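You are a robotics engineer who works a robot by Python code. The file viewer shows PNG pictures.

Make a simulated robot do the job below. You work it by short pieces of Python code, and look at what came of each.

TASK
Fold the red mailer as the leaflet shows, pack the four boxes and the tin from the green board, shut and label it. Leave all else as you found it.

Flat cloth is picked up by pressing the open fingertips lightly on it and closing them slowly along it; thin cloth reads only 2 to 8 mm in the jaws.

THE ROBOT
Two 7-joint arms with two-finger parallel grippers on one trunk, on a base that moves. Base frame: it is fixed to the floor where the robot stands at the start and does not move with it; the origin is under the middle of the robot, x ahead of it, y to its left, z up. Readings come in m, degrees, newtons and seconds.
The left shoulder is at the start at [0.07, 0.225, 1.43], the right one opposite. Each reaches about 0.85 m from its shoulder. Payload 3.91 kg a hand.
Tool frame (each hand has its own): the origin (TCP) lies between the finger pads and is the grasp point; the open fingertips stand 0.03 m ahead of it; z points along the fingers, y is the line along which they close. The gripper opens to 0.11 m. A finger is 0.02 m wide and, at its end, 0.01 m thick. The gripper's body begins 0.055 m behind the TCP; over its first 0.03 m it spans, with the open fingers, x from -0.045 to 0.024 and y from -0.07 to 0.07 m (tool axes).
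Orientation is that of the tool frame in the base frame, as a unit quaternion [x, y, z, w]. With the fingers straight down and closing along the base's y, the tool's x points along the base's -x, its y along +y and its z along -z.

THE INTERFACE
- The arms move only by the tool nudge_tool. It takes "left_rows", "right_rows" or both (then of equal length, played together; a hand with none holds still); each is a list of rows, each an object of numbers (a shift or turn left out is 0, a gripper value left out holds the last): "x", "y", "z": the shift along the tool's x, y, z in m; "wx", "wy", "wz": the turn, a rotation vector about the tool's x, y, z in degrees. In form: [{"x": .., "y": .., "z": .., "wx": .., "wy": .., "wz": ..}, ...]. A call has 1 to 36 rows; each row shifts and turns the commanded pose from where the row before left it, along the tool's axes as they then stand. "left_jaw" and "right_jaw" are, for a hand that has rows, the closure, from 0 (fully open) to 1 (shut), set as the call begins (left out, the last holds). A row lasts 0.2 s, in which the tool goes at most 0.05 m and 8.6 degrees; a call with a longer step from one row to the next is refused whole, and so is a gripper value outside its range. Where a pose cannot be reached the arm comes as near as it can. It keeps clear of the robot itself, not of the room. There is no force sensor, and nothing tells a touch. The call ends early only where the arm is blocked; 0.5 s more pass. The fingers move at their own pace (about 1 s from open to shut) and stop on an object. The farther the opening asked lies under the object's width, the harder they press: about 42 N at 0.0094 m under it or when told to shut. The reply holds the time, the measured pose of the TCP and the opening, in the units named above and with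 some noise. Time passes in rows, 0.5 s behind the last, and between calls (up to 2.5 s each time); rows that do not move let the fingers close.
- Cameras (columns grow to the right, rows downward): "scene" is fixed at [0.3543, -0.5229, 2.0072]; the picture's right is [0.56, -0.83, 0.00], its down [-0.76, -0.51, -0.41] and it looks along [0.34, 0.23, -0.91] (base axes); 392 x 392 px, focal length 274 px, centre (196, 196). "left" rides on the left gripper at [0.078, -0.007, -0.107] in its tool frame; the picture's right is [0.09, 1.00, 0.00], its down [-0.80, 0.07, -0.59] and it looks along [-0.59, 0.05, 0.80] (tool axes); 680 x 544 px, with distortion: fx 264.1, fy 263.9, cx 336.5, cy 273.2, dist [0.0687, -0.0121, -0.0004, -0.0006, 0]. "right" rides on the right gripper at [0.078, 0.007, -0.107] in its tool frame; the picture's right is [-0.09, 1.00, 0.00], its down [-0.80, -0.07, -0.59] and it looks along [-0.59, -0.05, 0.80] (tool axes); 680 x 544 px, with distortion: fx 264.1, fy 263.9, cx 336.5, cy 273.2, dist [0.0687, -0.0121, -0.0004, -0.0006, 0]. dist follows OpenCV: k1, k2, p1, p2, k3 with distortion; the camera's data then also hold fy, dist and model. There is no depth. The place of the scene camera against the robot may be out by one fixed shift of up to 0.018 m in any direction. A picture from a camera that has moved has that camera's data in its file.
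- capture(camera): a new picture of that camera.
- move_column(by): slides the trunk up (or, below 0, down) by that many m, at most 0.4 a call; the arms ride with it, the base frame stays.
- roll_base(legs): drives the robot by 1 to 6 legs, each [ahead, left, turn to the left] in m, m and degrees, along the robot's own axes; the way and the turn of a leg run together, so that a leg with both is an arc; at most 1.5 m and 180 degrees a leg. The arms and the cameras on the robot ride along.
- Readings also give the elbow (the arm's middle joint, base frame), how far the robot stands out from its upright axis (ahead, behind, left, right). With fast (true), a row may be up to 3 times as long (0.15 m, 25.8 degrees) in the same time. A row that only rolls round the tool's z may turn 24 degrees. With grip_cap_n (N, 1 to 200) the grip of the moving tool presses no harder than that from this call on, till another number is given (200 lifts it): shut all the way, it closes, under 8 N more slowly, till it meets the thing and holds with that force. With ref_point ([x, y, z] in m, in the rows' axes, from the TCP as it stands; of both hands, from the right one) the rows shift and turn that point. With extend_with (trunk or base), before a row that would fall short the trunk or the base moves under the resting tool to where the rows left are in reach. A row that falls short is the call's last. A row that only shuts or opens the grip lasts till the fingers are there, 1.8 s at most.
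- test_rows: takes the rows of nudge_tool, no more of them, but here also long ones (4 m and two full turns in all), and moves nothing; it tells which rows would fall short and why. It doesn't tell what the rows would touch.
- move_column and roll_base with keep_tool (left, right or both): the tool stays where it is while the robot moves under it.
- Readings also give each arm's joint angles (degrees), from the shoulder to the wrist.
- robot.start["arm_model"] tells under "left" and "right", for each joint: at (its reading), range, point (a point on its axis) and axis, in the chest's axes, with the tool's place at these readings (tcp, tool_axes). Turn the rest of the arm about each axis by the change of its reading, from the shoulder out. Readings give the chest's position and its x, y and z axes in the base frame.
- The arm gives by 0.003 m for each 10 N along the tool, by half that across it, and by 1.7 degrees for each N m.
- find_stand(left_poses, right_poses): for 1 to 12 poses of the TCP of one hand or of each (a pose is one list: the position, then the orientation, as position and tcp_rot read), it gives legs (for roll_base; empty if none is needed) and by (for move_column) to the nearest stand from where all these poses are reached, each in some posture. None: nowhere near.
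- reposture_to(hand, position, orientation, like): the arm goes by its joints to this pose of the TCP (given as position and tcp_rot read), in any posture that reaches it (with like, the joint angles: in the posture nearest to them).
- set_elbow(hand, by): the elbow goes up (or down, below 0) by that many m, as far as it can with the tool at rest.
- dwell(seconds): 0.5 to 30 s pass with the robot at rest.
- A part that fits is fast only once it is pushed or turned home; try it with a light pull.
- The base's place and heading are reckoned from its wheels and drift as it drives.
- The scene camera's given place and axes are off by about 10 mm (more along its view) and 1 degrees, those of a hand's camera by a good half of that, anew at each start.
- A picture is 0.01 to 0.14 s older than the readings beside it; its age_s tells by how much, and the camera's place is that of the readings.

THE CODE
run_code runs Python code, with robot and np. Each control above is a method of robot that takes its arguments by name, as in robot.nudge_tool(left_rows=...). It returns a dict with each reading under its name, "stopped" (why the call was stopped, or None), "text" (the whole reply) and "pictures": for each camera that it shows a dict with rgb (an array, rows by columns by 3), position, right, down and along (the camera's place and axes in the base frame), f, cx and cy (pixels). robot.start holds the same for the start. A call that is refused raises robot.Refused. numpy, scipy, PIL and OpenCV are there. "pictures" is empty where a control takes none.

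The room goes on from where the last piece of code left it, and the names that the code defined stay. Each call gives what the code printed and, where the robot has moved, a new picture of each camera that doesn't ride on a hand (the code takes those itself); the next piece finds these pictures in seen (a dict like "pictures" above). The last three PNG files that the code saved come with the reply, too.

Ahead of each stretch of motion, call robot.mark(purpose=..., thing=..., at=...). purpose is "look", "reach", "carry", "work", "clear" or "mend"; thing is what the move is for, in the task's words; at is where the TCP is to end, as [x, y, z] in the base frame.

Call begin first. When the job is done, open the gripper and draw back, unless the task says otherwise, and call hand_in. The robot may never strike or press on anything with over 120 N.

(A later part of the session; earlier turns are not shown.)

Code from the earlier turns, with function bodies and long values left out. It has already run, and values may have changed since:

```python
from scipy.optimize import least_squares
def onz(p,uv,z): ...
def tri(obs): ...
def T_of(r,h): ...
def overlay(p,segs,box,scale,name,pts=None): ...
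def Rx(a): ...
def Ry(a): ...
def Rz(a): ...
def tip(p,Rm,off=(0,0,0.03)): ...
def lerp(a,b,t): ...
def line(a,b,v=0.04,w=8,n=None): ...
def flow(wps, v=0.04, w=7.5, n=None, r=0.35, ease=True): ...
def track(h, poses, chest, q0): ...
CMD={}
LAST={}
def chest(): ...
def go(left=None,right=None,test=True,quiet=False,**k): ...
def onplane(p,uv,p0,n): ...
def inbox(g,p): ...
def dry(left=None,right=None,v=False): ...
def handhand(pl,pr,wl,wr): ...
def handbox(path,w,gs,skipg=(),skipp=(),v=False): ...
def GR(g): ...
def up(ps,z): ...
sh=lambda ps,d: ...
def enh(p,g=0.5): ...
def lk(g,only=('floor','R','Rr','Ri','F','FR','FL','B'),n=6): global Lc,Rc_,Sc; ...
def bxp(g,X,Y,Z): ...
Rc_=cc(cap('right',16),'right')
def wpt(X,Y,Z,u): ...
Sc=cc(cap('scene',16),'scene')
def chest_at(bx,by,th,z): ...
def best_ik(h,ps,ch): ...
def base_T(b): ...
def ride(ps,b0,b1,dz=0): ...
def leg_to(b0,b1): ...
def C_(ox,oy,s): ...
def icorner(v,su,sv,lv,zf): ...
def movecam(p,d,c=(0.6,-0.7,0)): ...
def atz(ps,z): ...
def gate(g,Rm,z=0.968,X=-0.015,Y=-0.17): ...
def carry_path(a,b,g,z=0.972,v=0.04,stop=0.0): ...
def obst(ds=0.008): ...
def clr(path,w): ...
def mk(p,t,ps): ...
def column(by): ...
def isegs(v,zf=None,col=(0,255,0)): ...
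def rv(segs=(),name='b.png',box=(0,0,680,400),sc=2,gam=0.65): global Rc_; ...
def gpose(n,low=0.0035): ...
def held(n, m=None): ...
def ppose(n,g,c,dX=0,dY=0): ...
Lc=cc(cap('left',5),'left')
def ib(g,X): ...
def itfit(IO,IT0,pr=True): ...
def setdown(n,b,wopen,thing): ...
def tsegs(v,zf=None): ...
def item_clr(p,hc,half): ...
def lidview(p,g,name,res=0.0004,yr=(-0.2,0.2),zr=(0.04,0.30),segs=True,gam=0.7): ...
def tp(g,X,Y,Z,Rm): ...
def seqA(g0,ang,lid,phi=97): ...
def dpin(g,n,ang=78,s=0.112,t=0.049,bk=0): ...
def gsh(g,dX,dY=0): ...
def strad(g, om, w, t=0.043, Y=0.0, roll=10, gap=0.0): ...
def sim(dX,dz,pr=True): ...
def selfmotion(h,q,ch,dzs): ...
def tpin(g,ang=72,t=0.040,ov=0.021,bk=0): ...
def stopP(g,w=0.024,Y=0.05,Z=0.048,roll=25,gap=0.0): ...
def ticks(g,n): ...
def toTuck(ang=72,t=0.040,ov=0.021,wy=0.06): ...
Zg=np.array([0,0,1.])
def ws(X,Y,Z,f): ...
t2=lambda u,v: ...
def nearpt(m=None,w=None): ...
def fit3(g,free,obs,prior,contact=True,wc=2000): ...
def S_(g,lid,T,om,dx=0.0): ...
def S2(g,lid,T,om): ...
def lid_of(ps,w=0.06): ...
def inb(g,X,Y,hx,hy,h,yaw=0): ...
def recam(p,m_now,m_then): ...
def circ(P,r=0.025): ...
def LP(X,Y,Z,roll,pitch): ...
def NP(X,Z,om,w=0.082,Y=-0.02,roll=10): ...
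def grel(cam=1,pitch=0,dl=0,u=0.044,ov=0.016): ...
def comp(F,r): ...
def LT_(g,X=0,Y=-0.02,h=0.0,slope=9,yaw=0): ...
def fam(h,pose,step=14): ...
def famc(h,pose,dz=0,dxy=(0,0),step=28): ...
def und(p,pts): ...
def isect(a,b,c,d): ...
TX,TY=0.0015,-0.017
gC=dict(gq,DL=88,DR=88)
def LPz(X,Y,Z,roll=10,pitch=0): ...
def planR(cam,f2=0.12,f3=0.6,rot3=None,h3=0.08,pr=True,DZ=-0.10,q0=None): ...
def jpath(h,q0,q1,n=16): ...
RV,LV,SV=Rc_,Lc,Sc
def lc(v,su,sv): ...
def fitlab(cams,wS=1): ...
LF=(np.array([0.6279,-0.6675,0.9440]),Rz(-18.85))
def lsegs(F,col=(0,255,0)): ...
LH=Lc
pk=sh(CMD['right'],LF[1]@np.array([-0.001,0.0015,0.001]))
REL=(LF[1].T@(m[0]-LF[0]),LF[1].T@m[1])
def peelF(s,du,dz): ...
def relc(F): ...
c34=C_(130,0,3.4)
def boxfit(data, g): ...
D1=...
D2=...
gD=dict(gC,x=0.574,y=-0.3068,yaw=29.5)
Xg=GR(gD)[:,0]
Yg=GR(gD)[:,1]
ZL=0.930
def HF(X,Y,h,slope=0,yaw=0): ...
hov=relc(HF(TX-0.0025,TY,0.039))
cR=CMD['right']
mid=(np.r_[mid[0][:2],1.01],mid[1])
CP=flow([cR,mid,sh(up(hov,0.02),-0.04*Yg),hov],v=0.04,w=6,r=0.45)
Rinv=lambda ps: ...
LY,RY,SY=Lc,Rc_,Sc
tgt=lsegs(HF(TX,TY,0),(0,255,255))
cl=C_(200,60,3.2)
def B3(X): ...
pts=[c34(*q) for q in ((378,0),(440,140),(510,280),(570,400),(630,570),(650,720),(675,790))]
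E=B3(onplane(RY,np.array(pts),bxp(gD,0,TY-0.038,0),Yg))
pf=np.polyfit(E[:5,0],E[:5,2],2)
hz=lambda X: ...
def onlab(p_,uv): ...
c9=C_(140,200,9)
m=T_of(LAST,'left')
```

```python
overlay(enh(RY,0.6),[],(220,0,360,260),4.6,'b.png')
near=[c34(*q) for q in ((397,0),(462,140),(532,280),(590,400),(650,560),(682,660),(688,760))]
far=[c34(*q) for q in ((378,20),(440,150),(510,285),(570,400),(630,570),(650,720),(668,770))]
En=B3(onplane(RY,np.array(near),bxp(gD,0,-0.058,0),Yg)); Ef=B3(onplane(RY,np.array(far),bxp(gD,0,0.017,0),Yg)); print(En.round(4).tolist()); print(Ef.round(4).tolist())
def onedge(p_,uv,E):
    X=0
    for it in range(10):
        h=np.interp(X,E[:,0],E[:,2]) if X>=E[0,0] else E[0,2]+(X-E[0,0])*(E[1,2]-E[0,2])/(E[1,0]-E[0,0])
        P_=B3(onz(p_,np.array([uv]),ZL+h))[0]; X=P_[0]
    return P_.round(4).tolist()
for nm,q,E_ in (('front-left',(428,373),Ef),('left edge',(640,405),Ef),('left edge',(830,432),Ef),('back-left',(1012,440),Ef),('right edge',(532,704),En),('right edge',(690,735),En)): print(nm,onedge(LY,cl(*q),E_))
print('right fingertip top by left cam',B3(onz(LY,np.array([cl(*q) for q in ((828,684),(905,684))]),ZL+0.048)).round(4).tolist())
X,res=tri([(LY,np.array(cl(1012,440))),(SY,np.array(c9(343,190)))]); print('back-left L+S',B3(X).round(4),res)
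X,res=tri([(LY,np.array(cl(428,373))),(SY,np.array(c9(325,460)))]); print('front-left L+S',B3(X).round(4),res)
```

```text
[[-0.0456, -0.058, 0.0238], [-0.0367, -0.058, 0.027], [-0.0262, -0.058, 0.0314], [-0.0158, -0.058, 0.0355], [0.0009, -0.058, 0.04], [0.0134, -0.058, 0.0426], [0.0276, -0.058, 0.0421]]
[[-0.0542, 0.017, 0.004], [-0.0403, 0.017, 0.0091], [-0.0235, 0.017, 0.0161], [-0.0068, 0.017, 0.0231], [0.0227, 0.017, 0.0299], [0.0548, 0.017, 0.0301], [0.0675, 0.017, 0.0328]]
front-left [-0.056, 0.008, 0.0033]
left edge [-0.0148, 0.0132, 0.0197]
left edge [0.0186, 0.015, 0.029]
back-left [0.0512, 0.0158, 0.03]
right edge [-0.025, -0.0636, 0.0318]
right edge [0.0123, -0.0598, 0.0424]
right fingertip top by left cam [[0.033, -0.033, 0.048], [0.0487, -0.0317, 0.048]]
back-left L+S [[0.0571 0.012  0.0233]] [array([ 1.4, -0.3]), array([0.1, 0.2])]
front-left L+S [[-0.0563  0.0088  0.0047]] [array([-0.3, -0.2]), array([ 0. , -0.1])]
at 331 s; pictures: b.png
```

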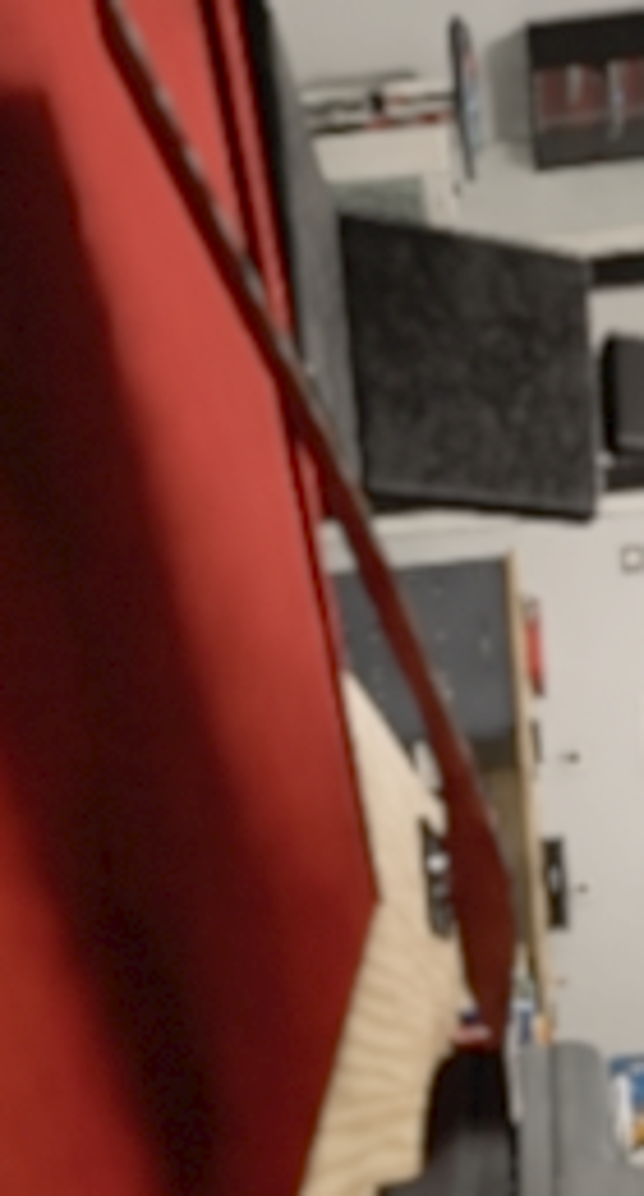

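```python
cR=CMD['right']; tp0=cR[0]+0.03*cR[1][:,2]
def adj(dY,dz,yaw,dX=0):
    M=Rz(yaw)@cR[1]; return (tp0+dY*Yg+dX*Xg+dz*Zg-0.03*M[:,2],M)
PL=[adj(0.004,0,-2),adj(0.004,-0.008,-2),adj(0.004,-0.0145,-2),adj(0.004,-0.0185,-2)]
handbox([sh(p_,T_of(LAST,'right')[0]-cR[0]) for p_ in PL],0.001,gD,v=True); dry(None,PL)
mk('carry','label',PL[-1])
go(None,PL)
lk(None); LZ,RZ,SZ=Lc,Rc_,Sc
overlay(enh(Lc,0.7),tgt,(200,60,600,340),3.2,'a.png')
overlay(enh(Rc_,0.7),tgt,(130,0,480,330),3.4,'b.png')
overlay(enh(Sc,0.7),[],(140,200,260,300),9,'s.png')
```

```text
(0.003, 0, 'body', 'Rr', 0.056, 'body')
   (0.003, 1, 'body', 'Rr', 0.048, 'body')
   (0.003, 2, 'body', 'Rr', 0.041, 'body')
   (0.003, 3, 'body', 'Rr', 0.037, 'body')
box (0.003, 0, 'body', 'Rr') table (0.037, 3, 'body')
every row is in reach
right 4 end [ 59.  21. -72.  39. -59.  68.  99.   0.] min [ 58.  21. -72.  39. -61.  64.  99.   0.] max [ 59.  23. -67.  44. -59.  68. 100.   0.]
EXTRA ["right joints allow a turn about the tool's z of: [90.0, -360.0]"]
left pos [ 0.516  -0.321   1.0243] meas-cmd mm [-2.7 -2.5 -1. ] deg [ 0.2 -0.3 -0.4] w 0.0 q [ 109   26 -110  106  -63   14   87]
right pos [ 0.6471 -0.3404  0.9512] meas-cmd mm [0.6 0.  0.5] deg [-0.1  0.1  0.1] w 0.0002 q [ 58  22 -70  41 -60  66  99]
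t 332.2 stopped None base [0.1035, -0.5192, 22.5] chest [0.1087, -0.5195, 1.2653]
at 332 s; pictures: scene, a.png, b.png, s.png
```

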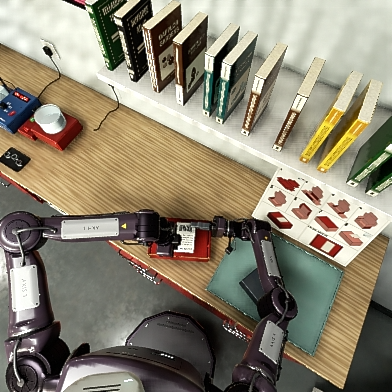

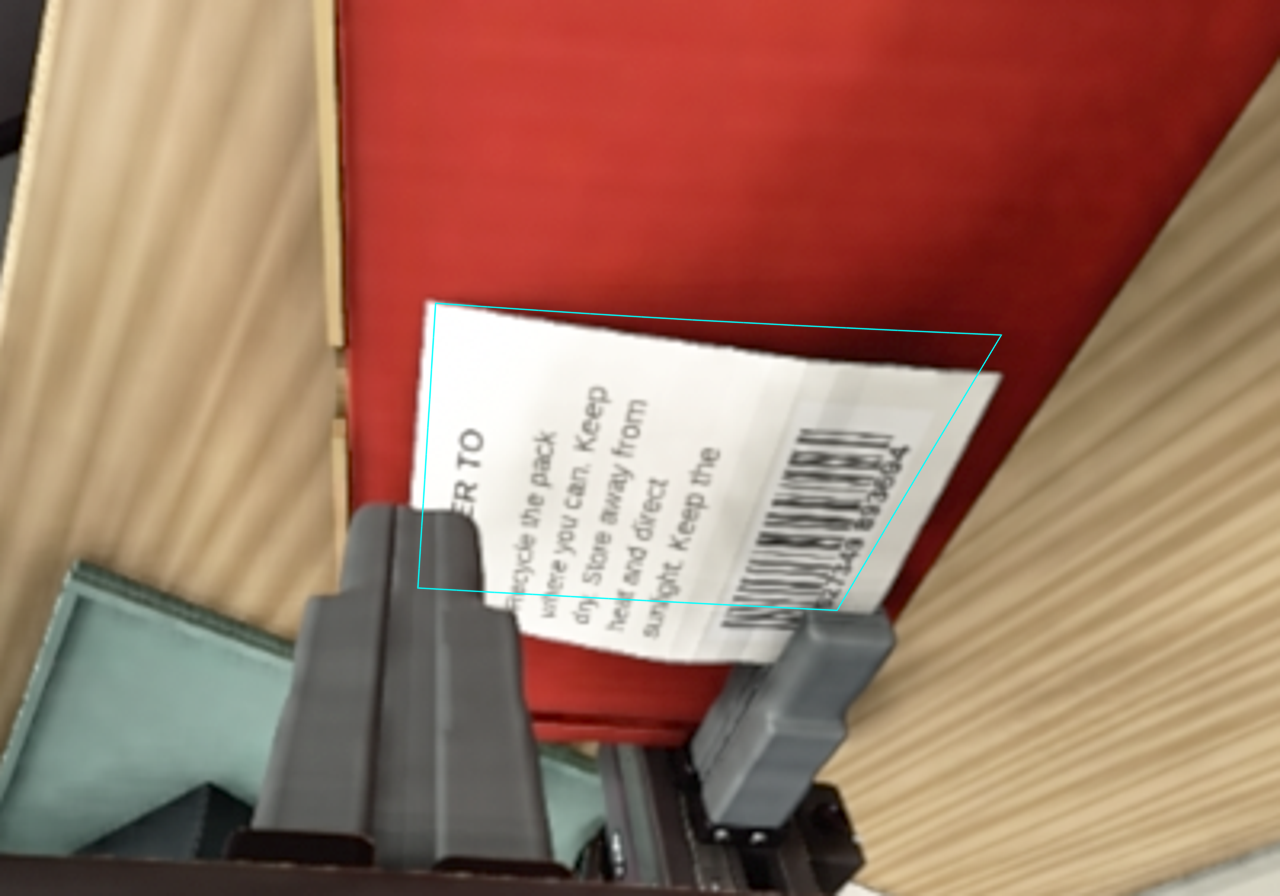

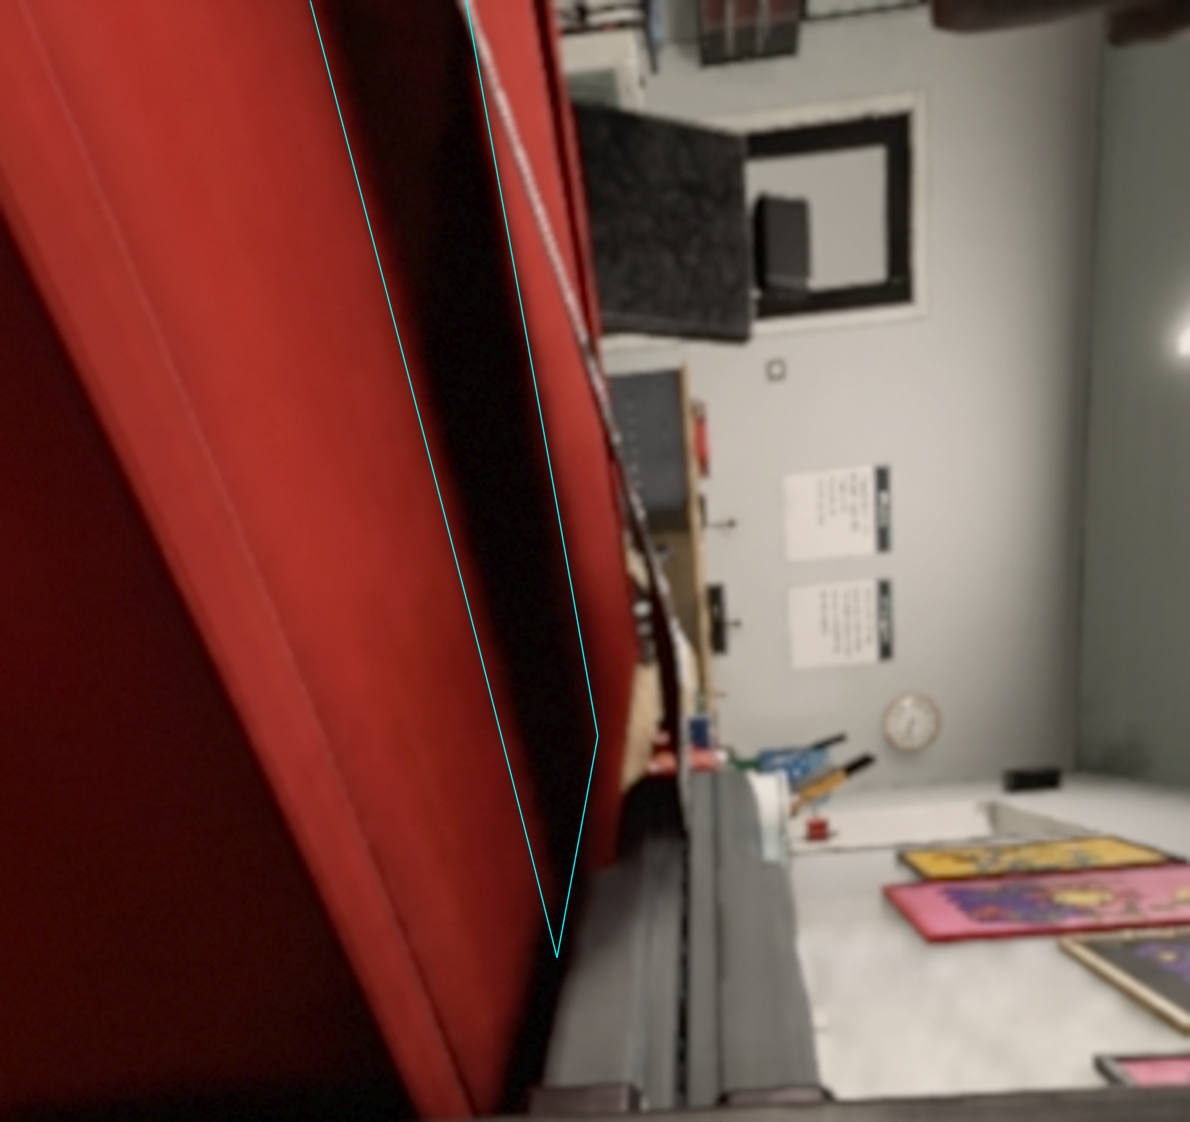

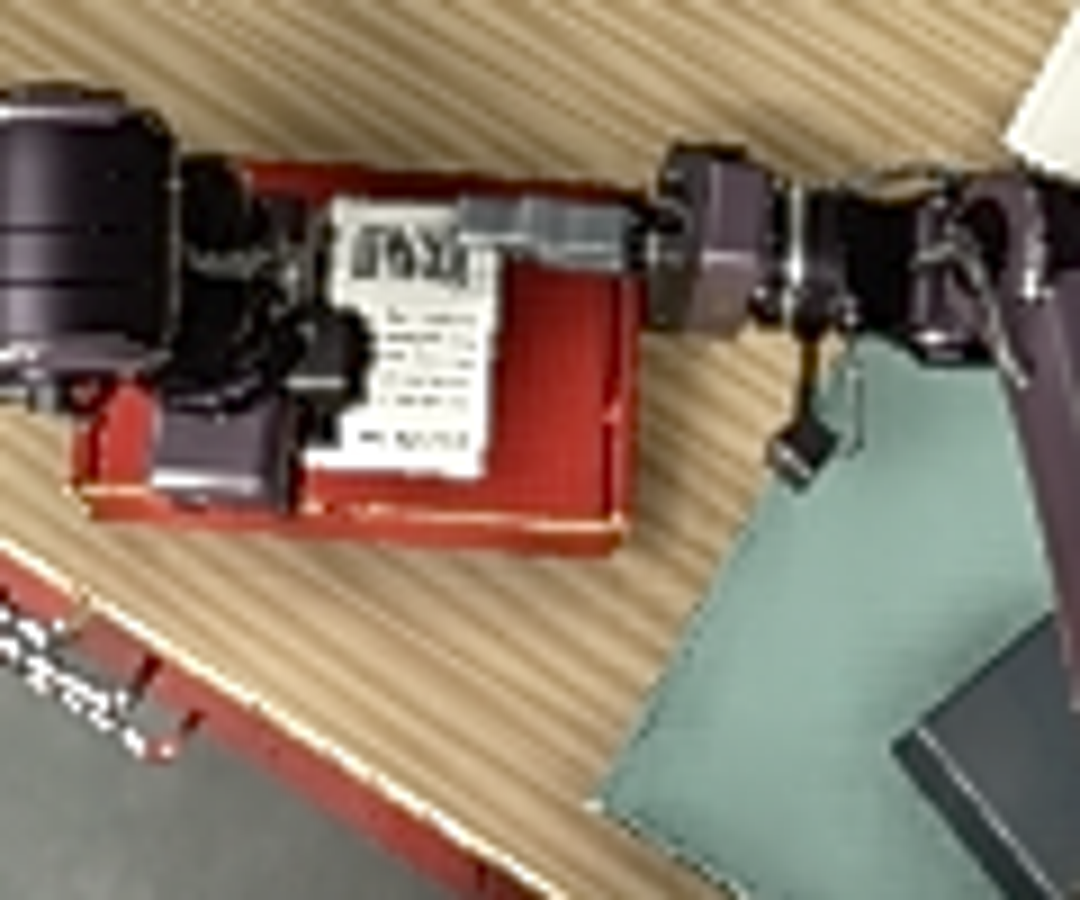

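```python
lk(None)
overlay(enh(Lc,0.7),tgt,(200,60,600,340),3.2,'a.png')
overlay(enh(Rc_,0.7),tgt,(130,0,480,330),3.4,'b.png')
overlay(enh(Sc,0.7),[],(140,200,260,300),9,'s.png')
import inspect
print(CMD)
print(T_of(LAST,'left'),T_of(LAST,'right'))
print(gD,gC,ZL,TX,TY)
```

```text
{'left': (array([ 0.5187, -0.3185,  1.0253]), array([[-0.47  ,  0.877 ,  0.0999],
       [ 0.8578,  0.4805, -0.1823],
       [-0.2079,  0.    , -0.9781]])), 'right': (array([ 0.6465, -0.3404,  0.9507]), array([[-0.887 ,  0.    , -0.4617],
       [-0.4617, -0.    ,  0.887 ],
       [-0.    ,  1.    , -0.    ]]))}
(array([ 0.516 , -0.321 ,  1.0243]), array([[-0.4634,  0.8801,  0.1034],
       [ 0.8615,  0.4748, -0.1799],
       [-0.2074,  0.0057, -0.9782]])) (array([ 0.6471, -0.3404,  0.9512]), array([[-0.8864,  0.001 , -0.463 ],
       [-0.463 ,  0.0017,  0.8864],
       [ 0.0017,  1.    , -0.001 ]]))
{'x': 0.574, 'y': -0.3068, 'z': 0.8625, 'yaw': 29.5, 'a': 0.1168, 'ae': 0.1135, 'b': 0.0743, 'H': 0.0675, 'Hb': 0.0688, 'Hf': 0.06823121080107955, 'rim': np.float64(0.006761099643334312), 'hi': 0.066, 'bi': 0.069, 'bo': 0.0785, 'le': np.float64(0.07232311550174118), 'ht': np.float64(0.04801801194368346), 'hb': np.float64(0.005796618258476887), 'ys': np.float64(0.11202453604298139), 's1': np.float64(0.024006733914057346), 's2': np.float64(0.056185084804830004), 'dl': 0.1455, 'al': 0.1068, 'dh': 0.061, 'd1': 0.065, 'd2': 0.1225, 'th': 0.058, 'F': 90, 'B': 90, 'L': 90, 'R': 90, 'Lr': 90, 'Rr': 90, 'Li': 90, 'Ri': 90, 'FL': 90, 'FR': 90, 'BL': 90, 'BR': 90, 'lid': 90, 'T': 90, 'DL': 88, 'DR': 88, 'rx': 0, 'ry': 0} {'x': np.float64(0.5724307149935037), 'y': np.float64(-0.3053074270466151), 'z': 0.8625, 'yaw': 28.719195674341083, 'a': 0.1168, 'ae': 0.1135, 'b': 0.0743, 'H': 0.0675, 'Hb': 0.0688, 'Hf':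 0.06823121080107955, 'rim': np.float64(0.006761099643334312), 'hi': 0.066, 'bi': 0.069, 'bo': 0.0785, 'le': np.float64(0.07232311550174118), 'ht': np.float64(0.04801801194368346), 'hb': np.float64(0.005796618258476887), 'ys': np.float64(0.11202453604298139), 's1': np.float64(0.024006733914057346), 's2': np.float64(0.056185084804830004), 'dl': 0.1455, 'al': 0.1068, 'dh': 0.061, 'd1': 0.065, 'd2': 0.1225, 'th': 0.058, 'F': 90, 'B': 90, 'L': 90, 'R': 90, 'Lr': 90, 'Rr': 90, 'Li': 90, 'Ri': 90, 'FL': 90, 'FR': 90, 'BL': 90, 'BR': 90, 'lid': 90, 'T': 90, 'DL': 88, 'DR': 88, 'rx': 0, 'ry': 0} 0.93 0.0015 -0.017
at 332 s; pictures: a.png, b.png, s.png
```

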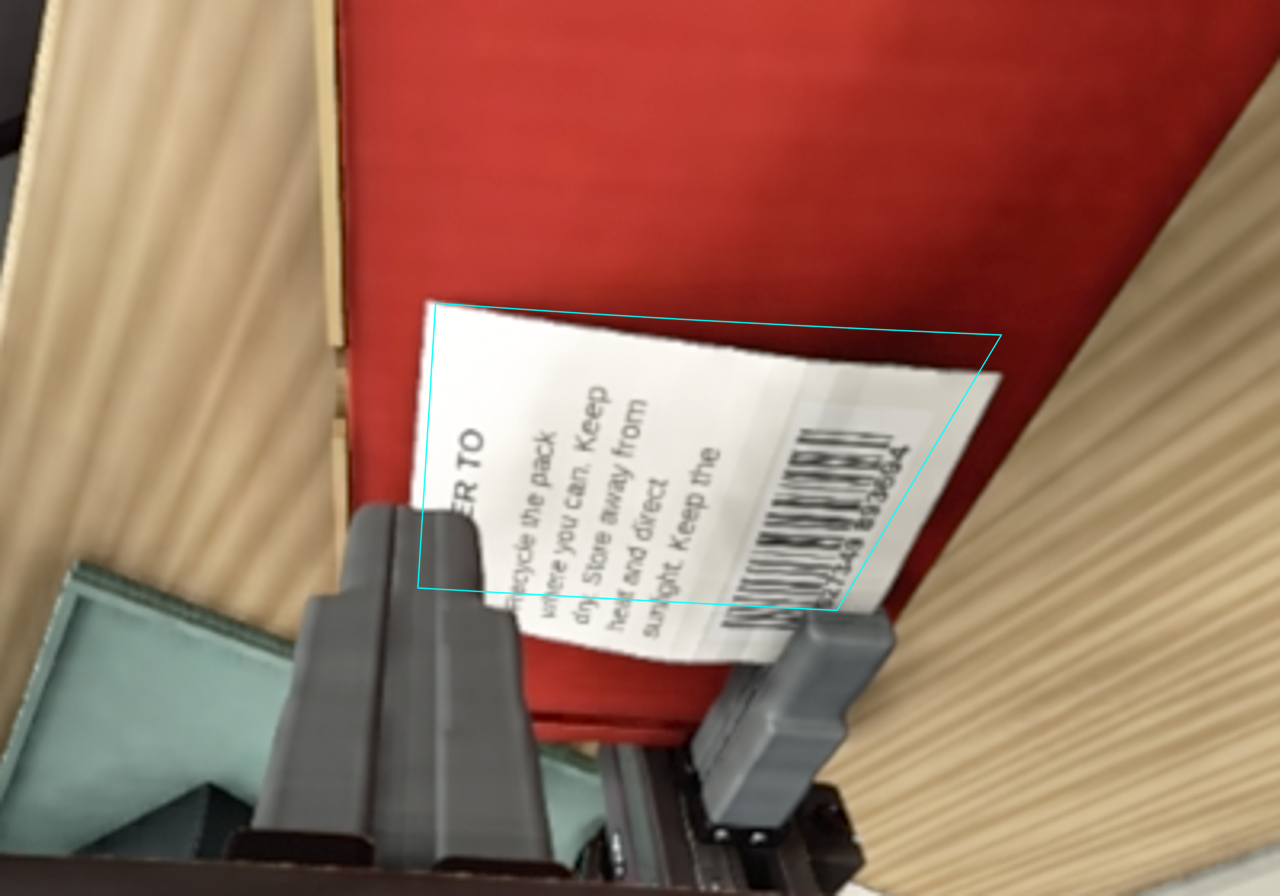

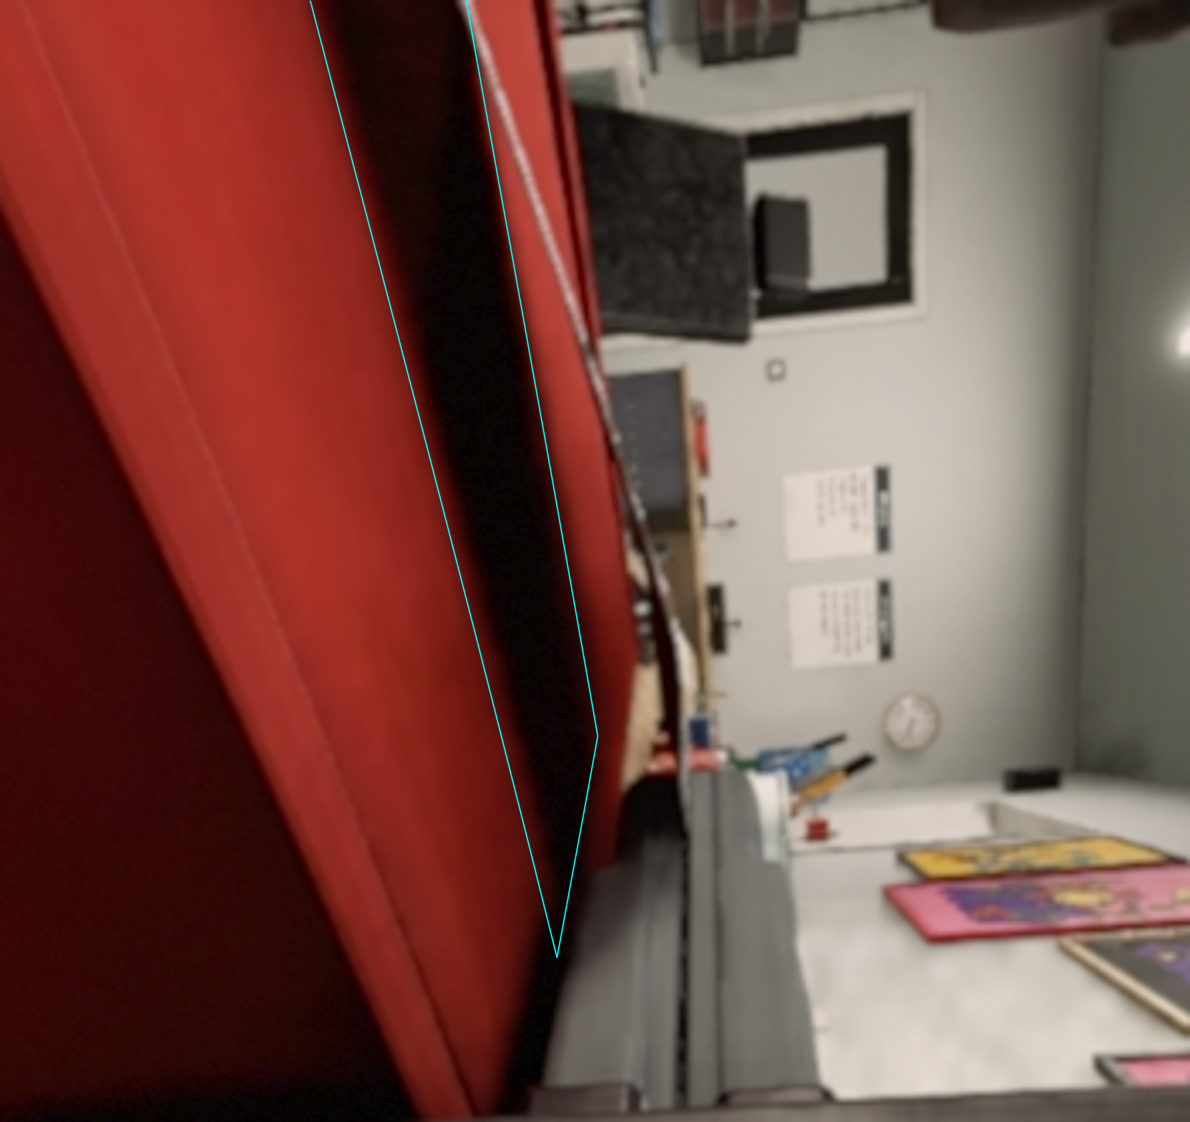

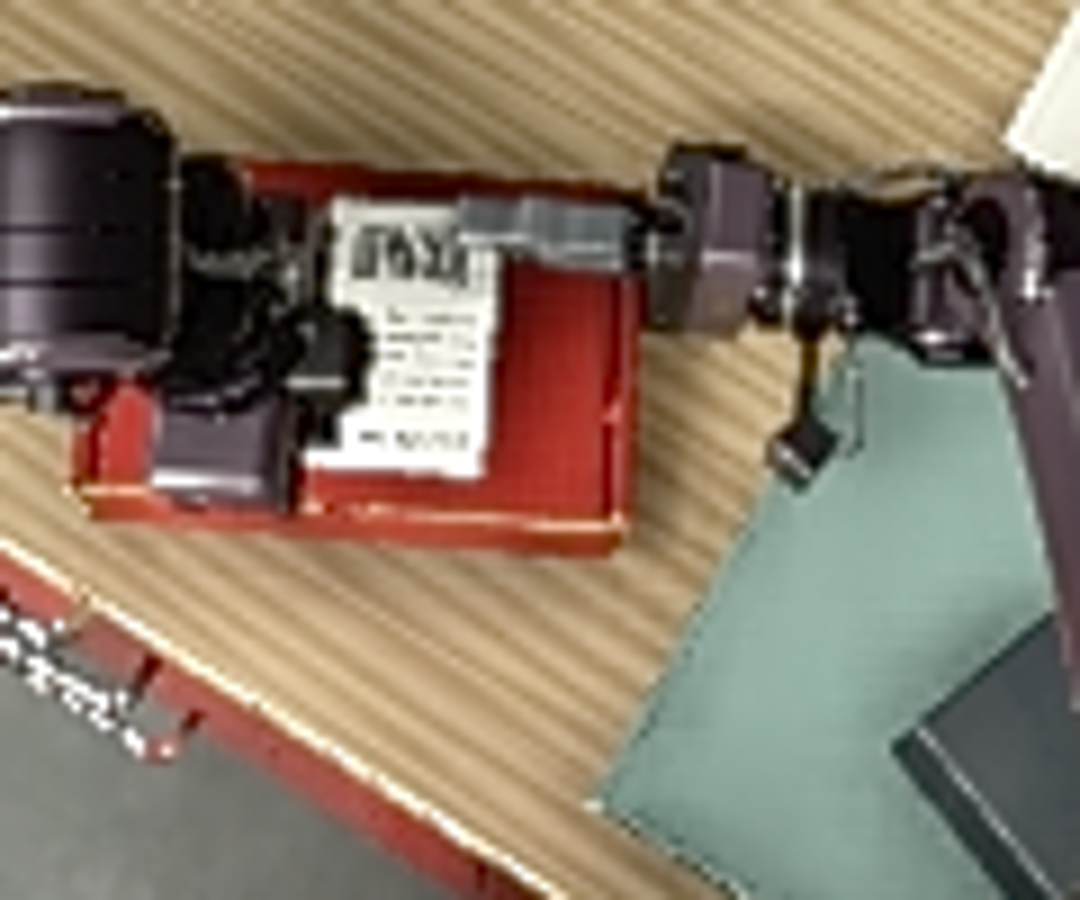

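```python
OFFL=T_of(LAST,'left')[0]-CMD['left'][0]
def LQ(X,Y,h,roll=6,pitch=0,off=None):
    p_=HF(X,Y,h)[0]-(OFFL if off is None else off)
    return tip(p_,GR(gD)@Rx(-roll)@Ry(-pitch)@np.c_[[0,1,0],[1,0,0],[0,0,-1]])
for roll in (0,4,8,12):
    path=flow([CMD['left'],LQ(-0.044,TY,0.02,roll),LQ(-0.044,TY,0.0,roll)],v=0.025)
    print(roll,len(path)); handhand(path,None,0,0); dry(path,None)
    print(track('left',path,chest(),LAST['left_joint angles'])[-1])
# clearance while smoothing towards the back with the right still holding
for X in (-0.03,-0.015,0,0.015):
    handhand([LQ(X,TY,0,4)],None,0,0)
print(LAST['text'])
```

```text
0 5
hands (np.float64(0.057), 4, 'body', 'fin')
every row is in reach
left 5 end [ 104.    7. -116.   87.  -66.   15.   87.    0.] min [ 104.    7. -116.   87.  -67.   15.   86.    0.] max [ 109.   23. -111.  101.  -64.   16.   87.    0.]
[ 103.8295    7.2492 -115.9133   86.8767  -66.4999   14.8723   86.7628    0.0557]
4 5
hands (np.float64(0.06), 4, 'body', 'fin')
every row is in reach
left 5 end [ 103.   11. -115.   90.  -63.   13.   86.    0.] min [ 103.   11. -115.   90.  -65.   13.   86.    0.] max [ 108.   23. -111.  102.  -63.   15.   87.    0.]
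[ 103.2304   11.3831 -114.9822   90.0059  -63.4805   13.1444   86.4155    0.0545]
8 4
hands (np.float64(0.063), 3, 'body', 'fin')
every row is in reach
left 4 end [ 102.   15. -114.   93.  -60.   12.   86.    0.] min [ 102.   15. -114.   93.  -62.   12.   86.    0.] max [ 108.   24. -111.  101.  -60.   14.   86.    0.]
[ 102.4668   15.4091 -114.2187   92.8313  -60.3841   11.6033   85.6887    0.0959]
12 4
hands (np.float64(0.066), 3, 'body', 'tip')
every row is in reach
left 4 end [ 102.   19. -114.   95.  -57.   10.   85.    0.] min [ 102.   19. -114.   95.  -62.   10.   85.    0.] max [ 108.   25. -111.  102.  -57.   14.   86.    0.]
[ 101.5402   19.3163 -113.5956   95.3389  -57.1946   10.2881   84.5972    0.0951]
hands (np.float64(0.052), 0, 'fin', 'tip')
hands (np.float64(0.037), 0, 'fin', 'tip')
hands (np.float64(0.023), 0, 'fin', 'tip')
hands (np.float64(0.012), 0, 'fin', 'tip')
clock: 332.2
left_position: [0.516, -0.321, 1.0243]
left_tcp_rot: [0.51, 0.854, -0.051, 0.091]
left_gripper_width: 0.0
left_joint angles: [109.4, 26.3, -109.5, 105.5, -62.6, 14.3, 87.0]
left_elbow: [0.2812, -0.0785, 1.3496]
right_position: [0.6471, -0.3404, 0.9512]
right_tcp_rot: [-0.168, 0.687, 0.686, -0.169]
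right_gripper_width: 0.0002
right_joint angles: [57.8, 22.5, -70.2, 41.1, -60.2, 66.3, 99.2]
right_elbow: [0.516, -0.6972, 1.1157]
right joints allow a turn about the tool's z of: [90.0, -360.0]
trunk travel left (down, up): [-0.759, 0.181]
robot x, y, heading: [0.1035, -0.5192, 22.5]
stands out: [0.634, 0.265, 0.41, 0.394]
chest position: [0.1087, -0.5195, 1.2653]
chest axes: [[0.9248, 0.3803, -0.0048], [-0.3803, 0.9249, 0.0004], [0.0046, 0.0014, 1.0]]
at 332 s; pictures: scene
```

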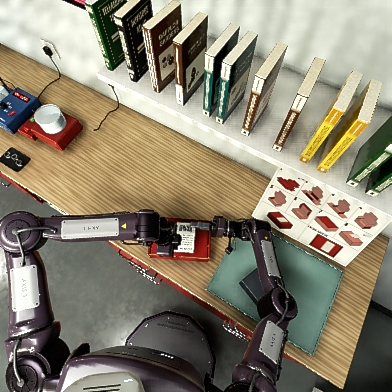

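```python
P1=LQ(-0.044,TY,0.012,0); P2=LQ(-0.044,TY,-0.003,0)
path=line(CMD['left'],P1,v=0.022,w=5)+line(P1,P2,v=0.006)
mk('work','label',P2)
go(path,None)
m=T_of(LAST,'left'); print('meas-cmd',m[0]-CMD['left'][0],'off',OFFL, B3(m[0]+m[1]@[0,0,0.03]))
lk(None)
overlay(enh(Lc,0.7),tgt,(120,60,680,460),2.4,'a.png')
overlay(enh(Rc_,0.7),tgt,(130,0,480,330),3.4,'b.png')
overlay(enh(Sc,0.7),[],(140,200,260,300),9,'s.png')
```

```text
EXTRA ["left joints allow a turn about the tool's z of: [280.0, -90.0]"]
left pos [ 0.5439 -0.3439  0.9586] meas-cmd mm [-2.8 -3.1  0.6] deg [ 0.3 -0.  -0.2] w 0.0 q [ 104    7 -116   88  -66   14   88]
right pos [ 0.6474 -0.3426  0.9512] meas-cmd mm [ 0.9 -2.2  0.5] deg [-0.2  0.1  0.3] w 0.0002 q [ 58  23 -70  41 -60  66  99]
t 333.7 stopped None base [0.1035, -0.5192, 22.5] chest [0.1079, -0.519, 1.2643]
meas-cmd [-0.0028 -0.0031  0.0006] off [-0.0027 -0.0025 -0.001 ] [[-0.0444 -0.0174 -0.0014]]
at 334 s; pictures: scene, a.png, b.png, s.png
```

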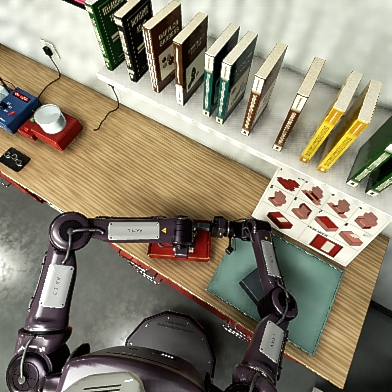

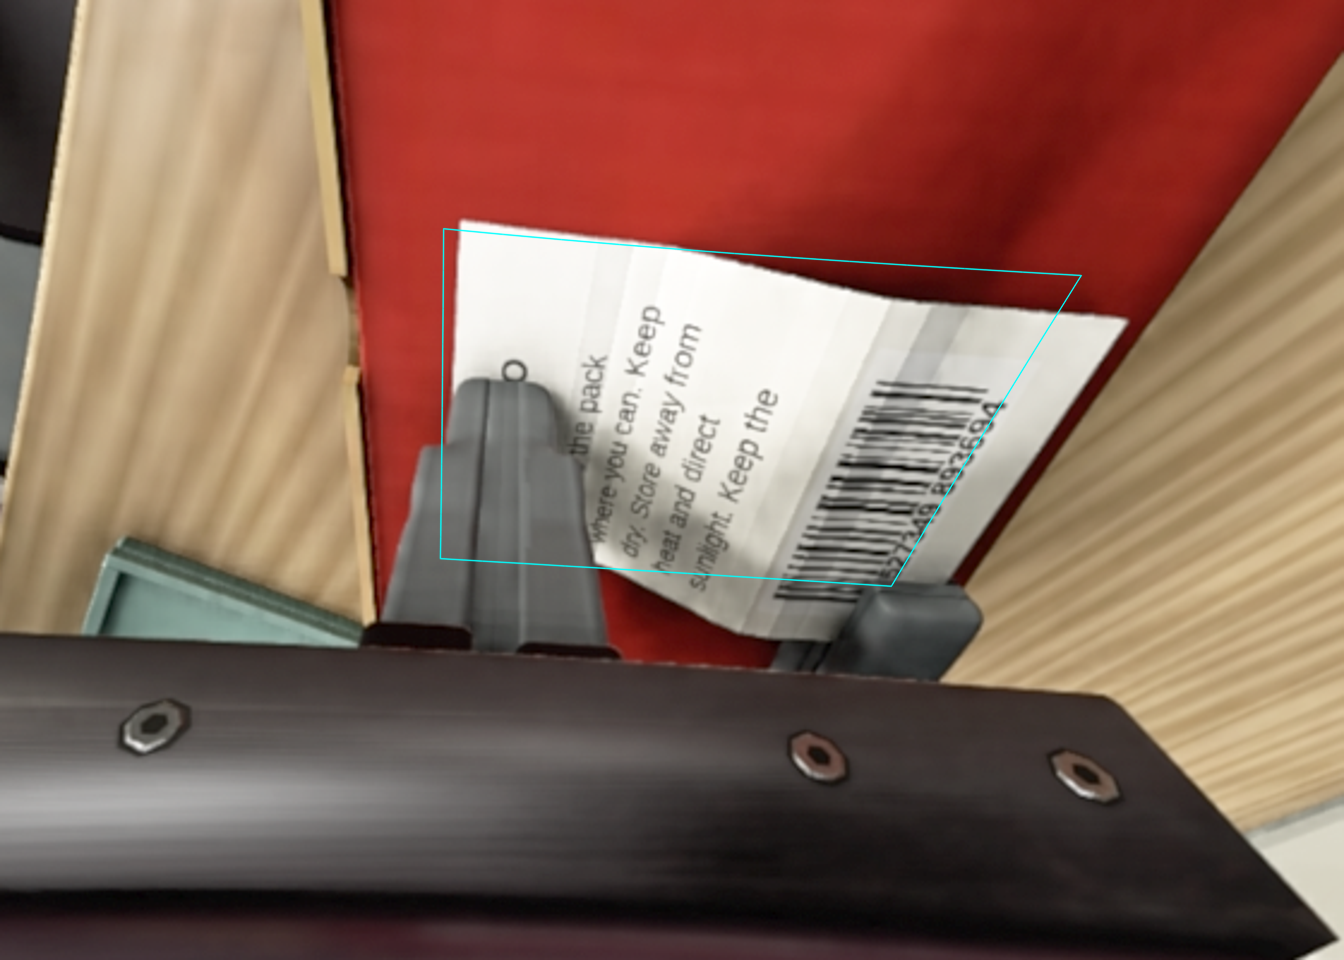

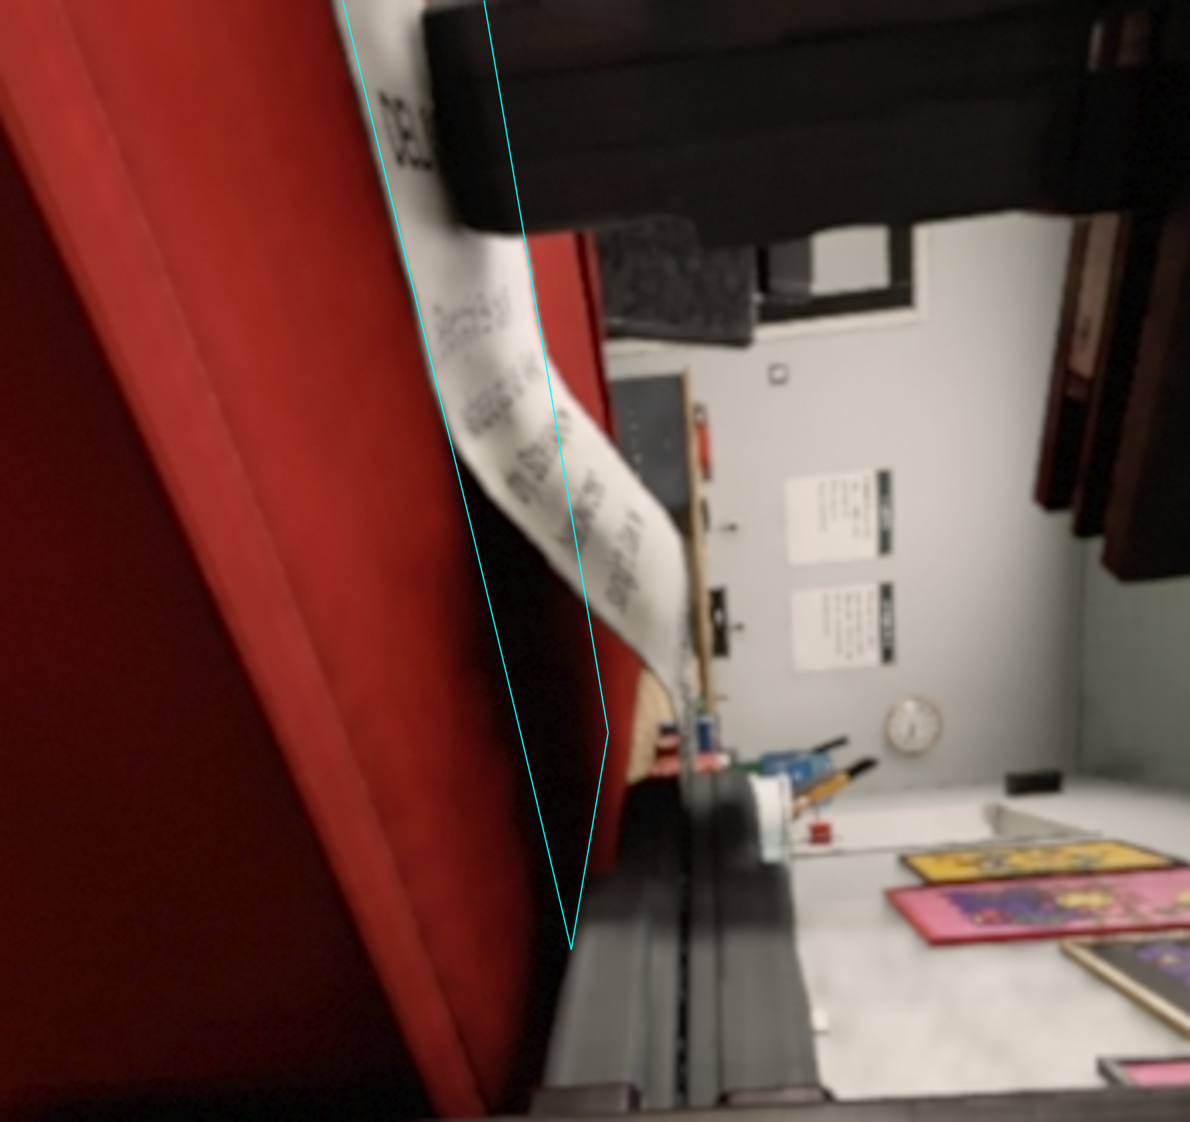

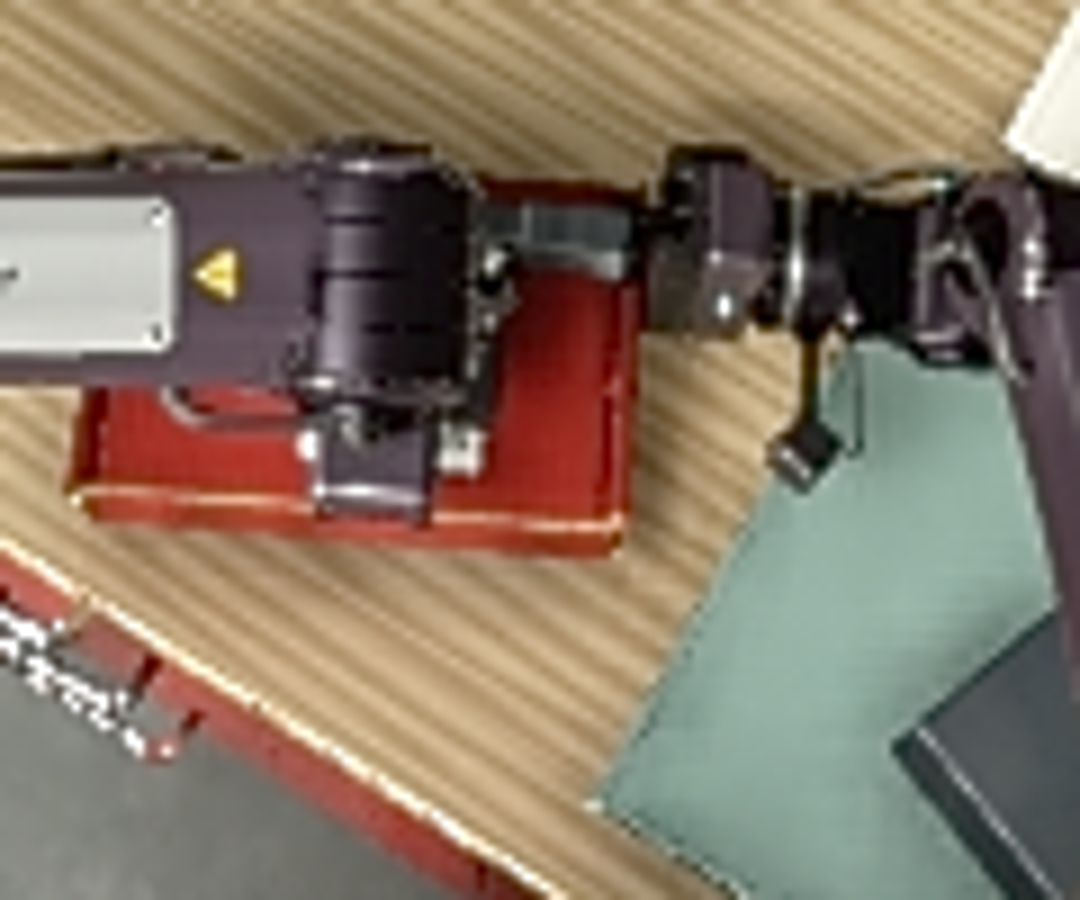

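```python
R0=CMD['right']
def RS(dx,dy,dz,base=R0): return (base[0]+dx*Xg+dy*Yg+dz*Zg,base[1])
RA=RS(0,0,0.002); RB=RS(0.008,-0.028,0.002); RC=RS(0.0,-0.075,0.03); RD=RS(-0.03,-0.115,0.09)
pr=[lerp(R0,RA,0.3),lerp(R0,RA,0.7),RA]+line(RA,RB,n=3)+flow([RB,RC,RD],v=0.03)
dry(None,pr); clr(pr,0.006); handbox(pr,0.006,gD,v=True)
print(track('right',pr,chest(),LAST['right_joint angles']))
```

```text
every row is in reach
right 12 end [ 62.  41. -66.  54. -73.  70.  97.   0.] min [ 59.  21. -80.  34. -73.  68.  97.   0.] max [ 64.  41. -66.  54. -57.  78. 101.   0.]
obst (np.float64(0.046), 8, 'cam')
   (0.002, 0, 'body', 'Rr', 0.037, 'body')
   (0.002, 1, 'body', 'Rr', 0.038, 'body')
   (0.002, 2, 'body', 'Rr', 0.039, 'body')
   (0.006, 3, 'fin', 'DR', 0.039, 'body')
   (0.006, 4, 'fin', 'DR', 0.039, 'body')
   (0.006, 5, 'fin', 'DR', 0.039, 'body')
   (0.014, 6, 'fin', 'DR', 0.047, 'body')
   (0.031, 7, 'fin', 'R', 0.06, 'body')
   (0.052, 8, 'tip', 'DR', 0.078, 'body')
   (0.073, 9, 'tip', 'R', 0.098, 'body')
   (0.097, 10, 'tip', 'R', 0.119, 'body')
   (0.106, 11, 'tip', 'R', 0.127, 'body')
box (0.002, 0, 'body', 'Rr') table (0.037, 0, 'body')
[[ 58.647   21.4434 -71.9903  39.0836 -59.2897  67.8523  99.4981   0.0003]
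 [ 58.6185  21.5369 -71.7748  39.2756 -59.4187  67.6691  99.5017   0.0024]
 [ 58.5958  21.6065 -71.6118  39.4199 -59.5143  67.5309  99.506    0.0014]
 [ 59.9469  21.5192 -74.3663  37.5622 -58.8388  70.3976  99.7105   0.0006]
 [ 61.2179  21.3769 -77.2144  35.7276 -57.8336  73.3281 100.2103   0.0007]
 [ 62.3745  21.1838 -80.0668  33.913  -56.504   76.2609 101.0151   0.0007]
 [ 62.9523  23.3725 -79.9262  35.6677 -58.0298  76.6139 100.4221   0.0015]
 [ 64.1089  26.8335 -80.1772  38.2376 -60.1801  77.627   99.6987   0.0089]
 [ 64.4684  30.9651 -77.8134  42.5349 -63.9856  76.4076  98.3375   0.0074]
 [ 63.6725  35.2181 -72.9035  47.7517 -68.5559  73.426   97.2034   0.0099]
 [ 62.4687  39.1121 -67.7759  52.612  -72.2627  70.7766  97.1308   0.0057]
 [ 61.9604  40.6003 -65.8486  54.4768 -73.4028  69.9414  97.4311   0.0002]]
at 334 s; pictures: scene
```

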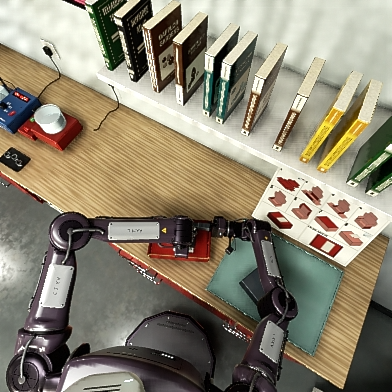

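```python
P3=LQ(-0.044,TY,-0.005,0)
RB=RS(0.008,-0.032,0.002)
pr=[lerp(R0,RA,0.25),lerp(R0,RA,0.5),lerp(R0,RA,0.75),RA]+line(RA,RB,n=3)
mk('clear','label',RB)
go(line(CMD['left'],P3,n=2),pr,right_jaw=1-0.006/0.11)
m=T_of(LAST,'left'); print('meas-cmd',m[0]-CMD['left'][0],'off',OFFL, B3(m[0]+m[1]@[0,0,0.03]))
lk(None)
overlay(enh(Lc,0.7),tgt,(120,60,680,460),2.4,'a.png')
overlay(enh(Rc_,0.7),tgt,(130,0,480,330),3.4,'b.png')
overlay(enh(Sc,0.7),[],(140,200,260,300),9,'s.png')
```

```text
EXTRA ["left joints allow a turn about the tool's z of: [280.0, -90.0]", "right joints allow a turn about the tool's z of: [80.0, -360.0]"]
left pos [ 0.544  -0.3441  0.9581] meas-cmd mm [-2.7 -3.3  2.1] deg [ 0.1 -0.1 -0.3] w 0.0 q [ 104    7 -116   88  -66   14   88]
right pos [ 0.6692 -0.3633  0.952 ] meas-cmd mm [-0.   1.  -0.7] deg [-0.3  0.  -0.1] w 0.006 q [ 62  22 -79  36 -58  75 100]
t 336.2 stopped None base [0.1035, -0.5192, 22.5] chest [0.107, -0.5202, 1.2642]
meas-cmd [-0.0027 -0.0033  0.0021] off [-0.0027 -0.0025 -0.001 ] [[-0.0444 -0.0177 -0.0019]]
at 336 s; pictures: scene, a.png, b.png, s.png
```

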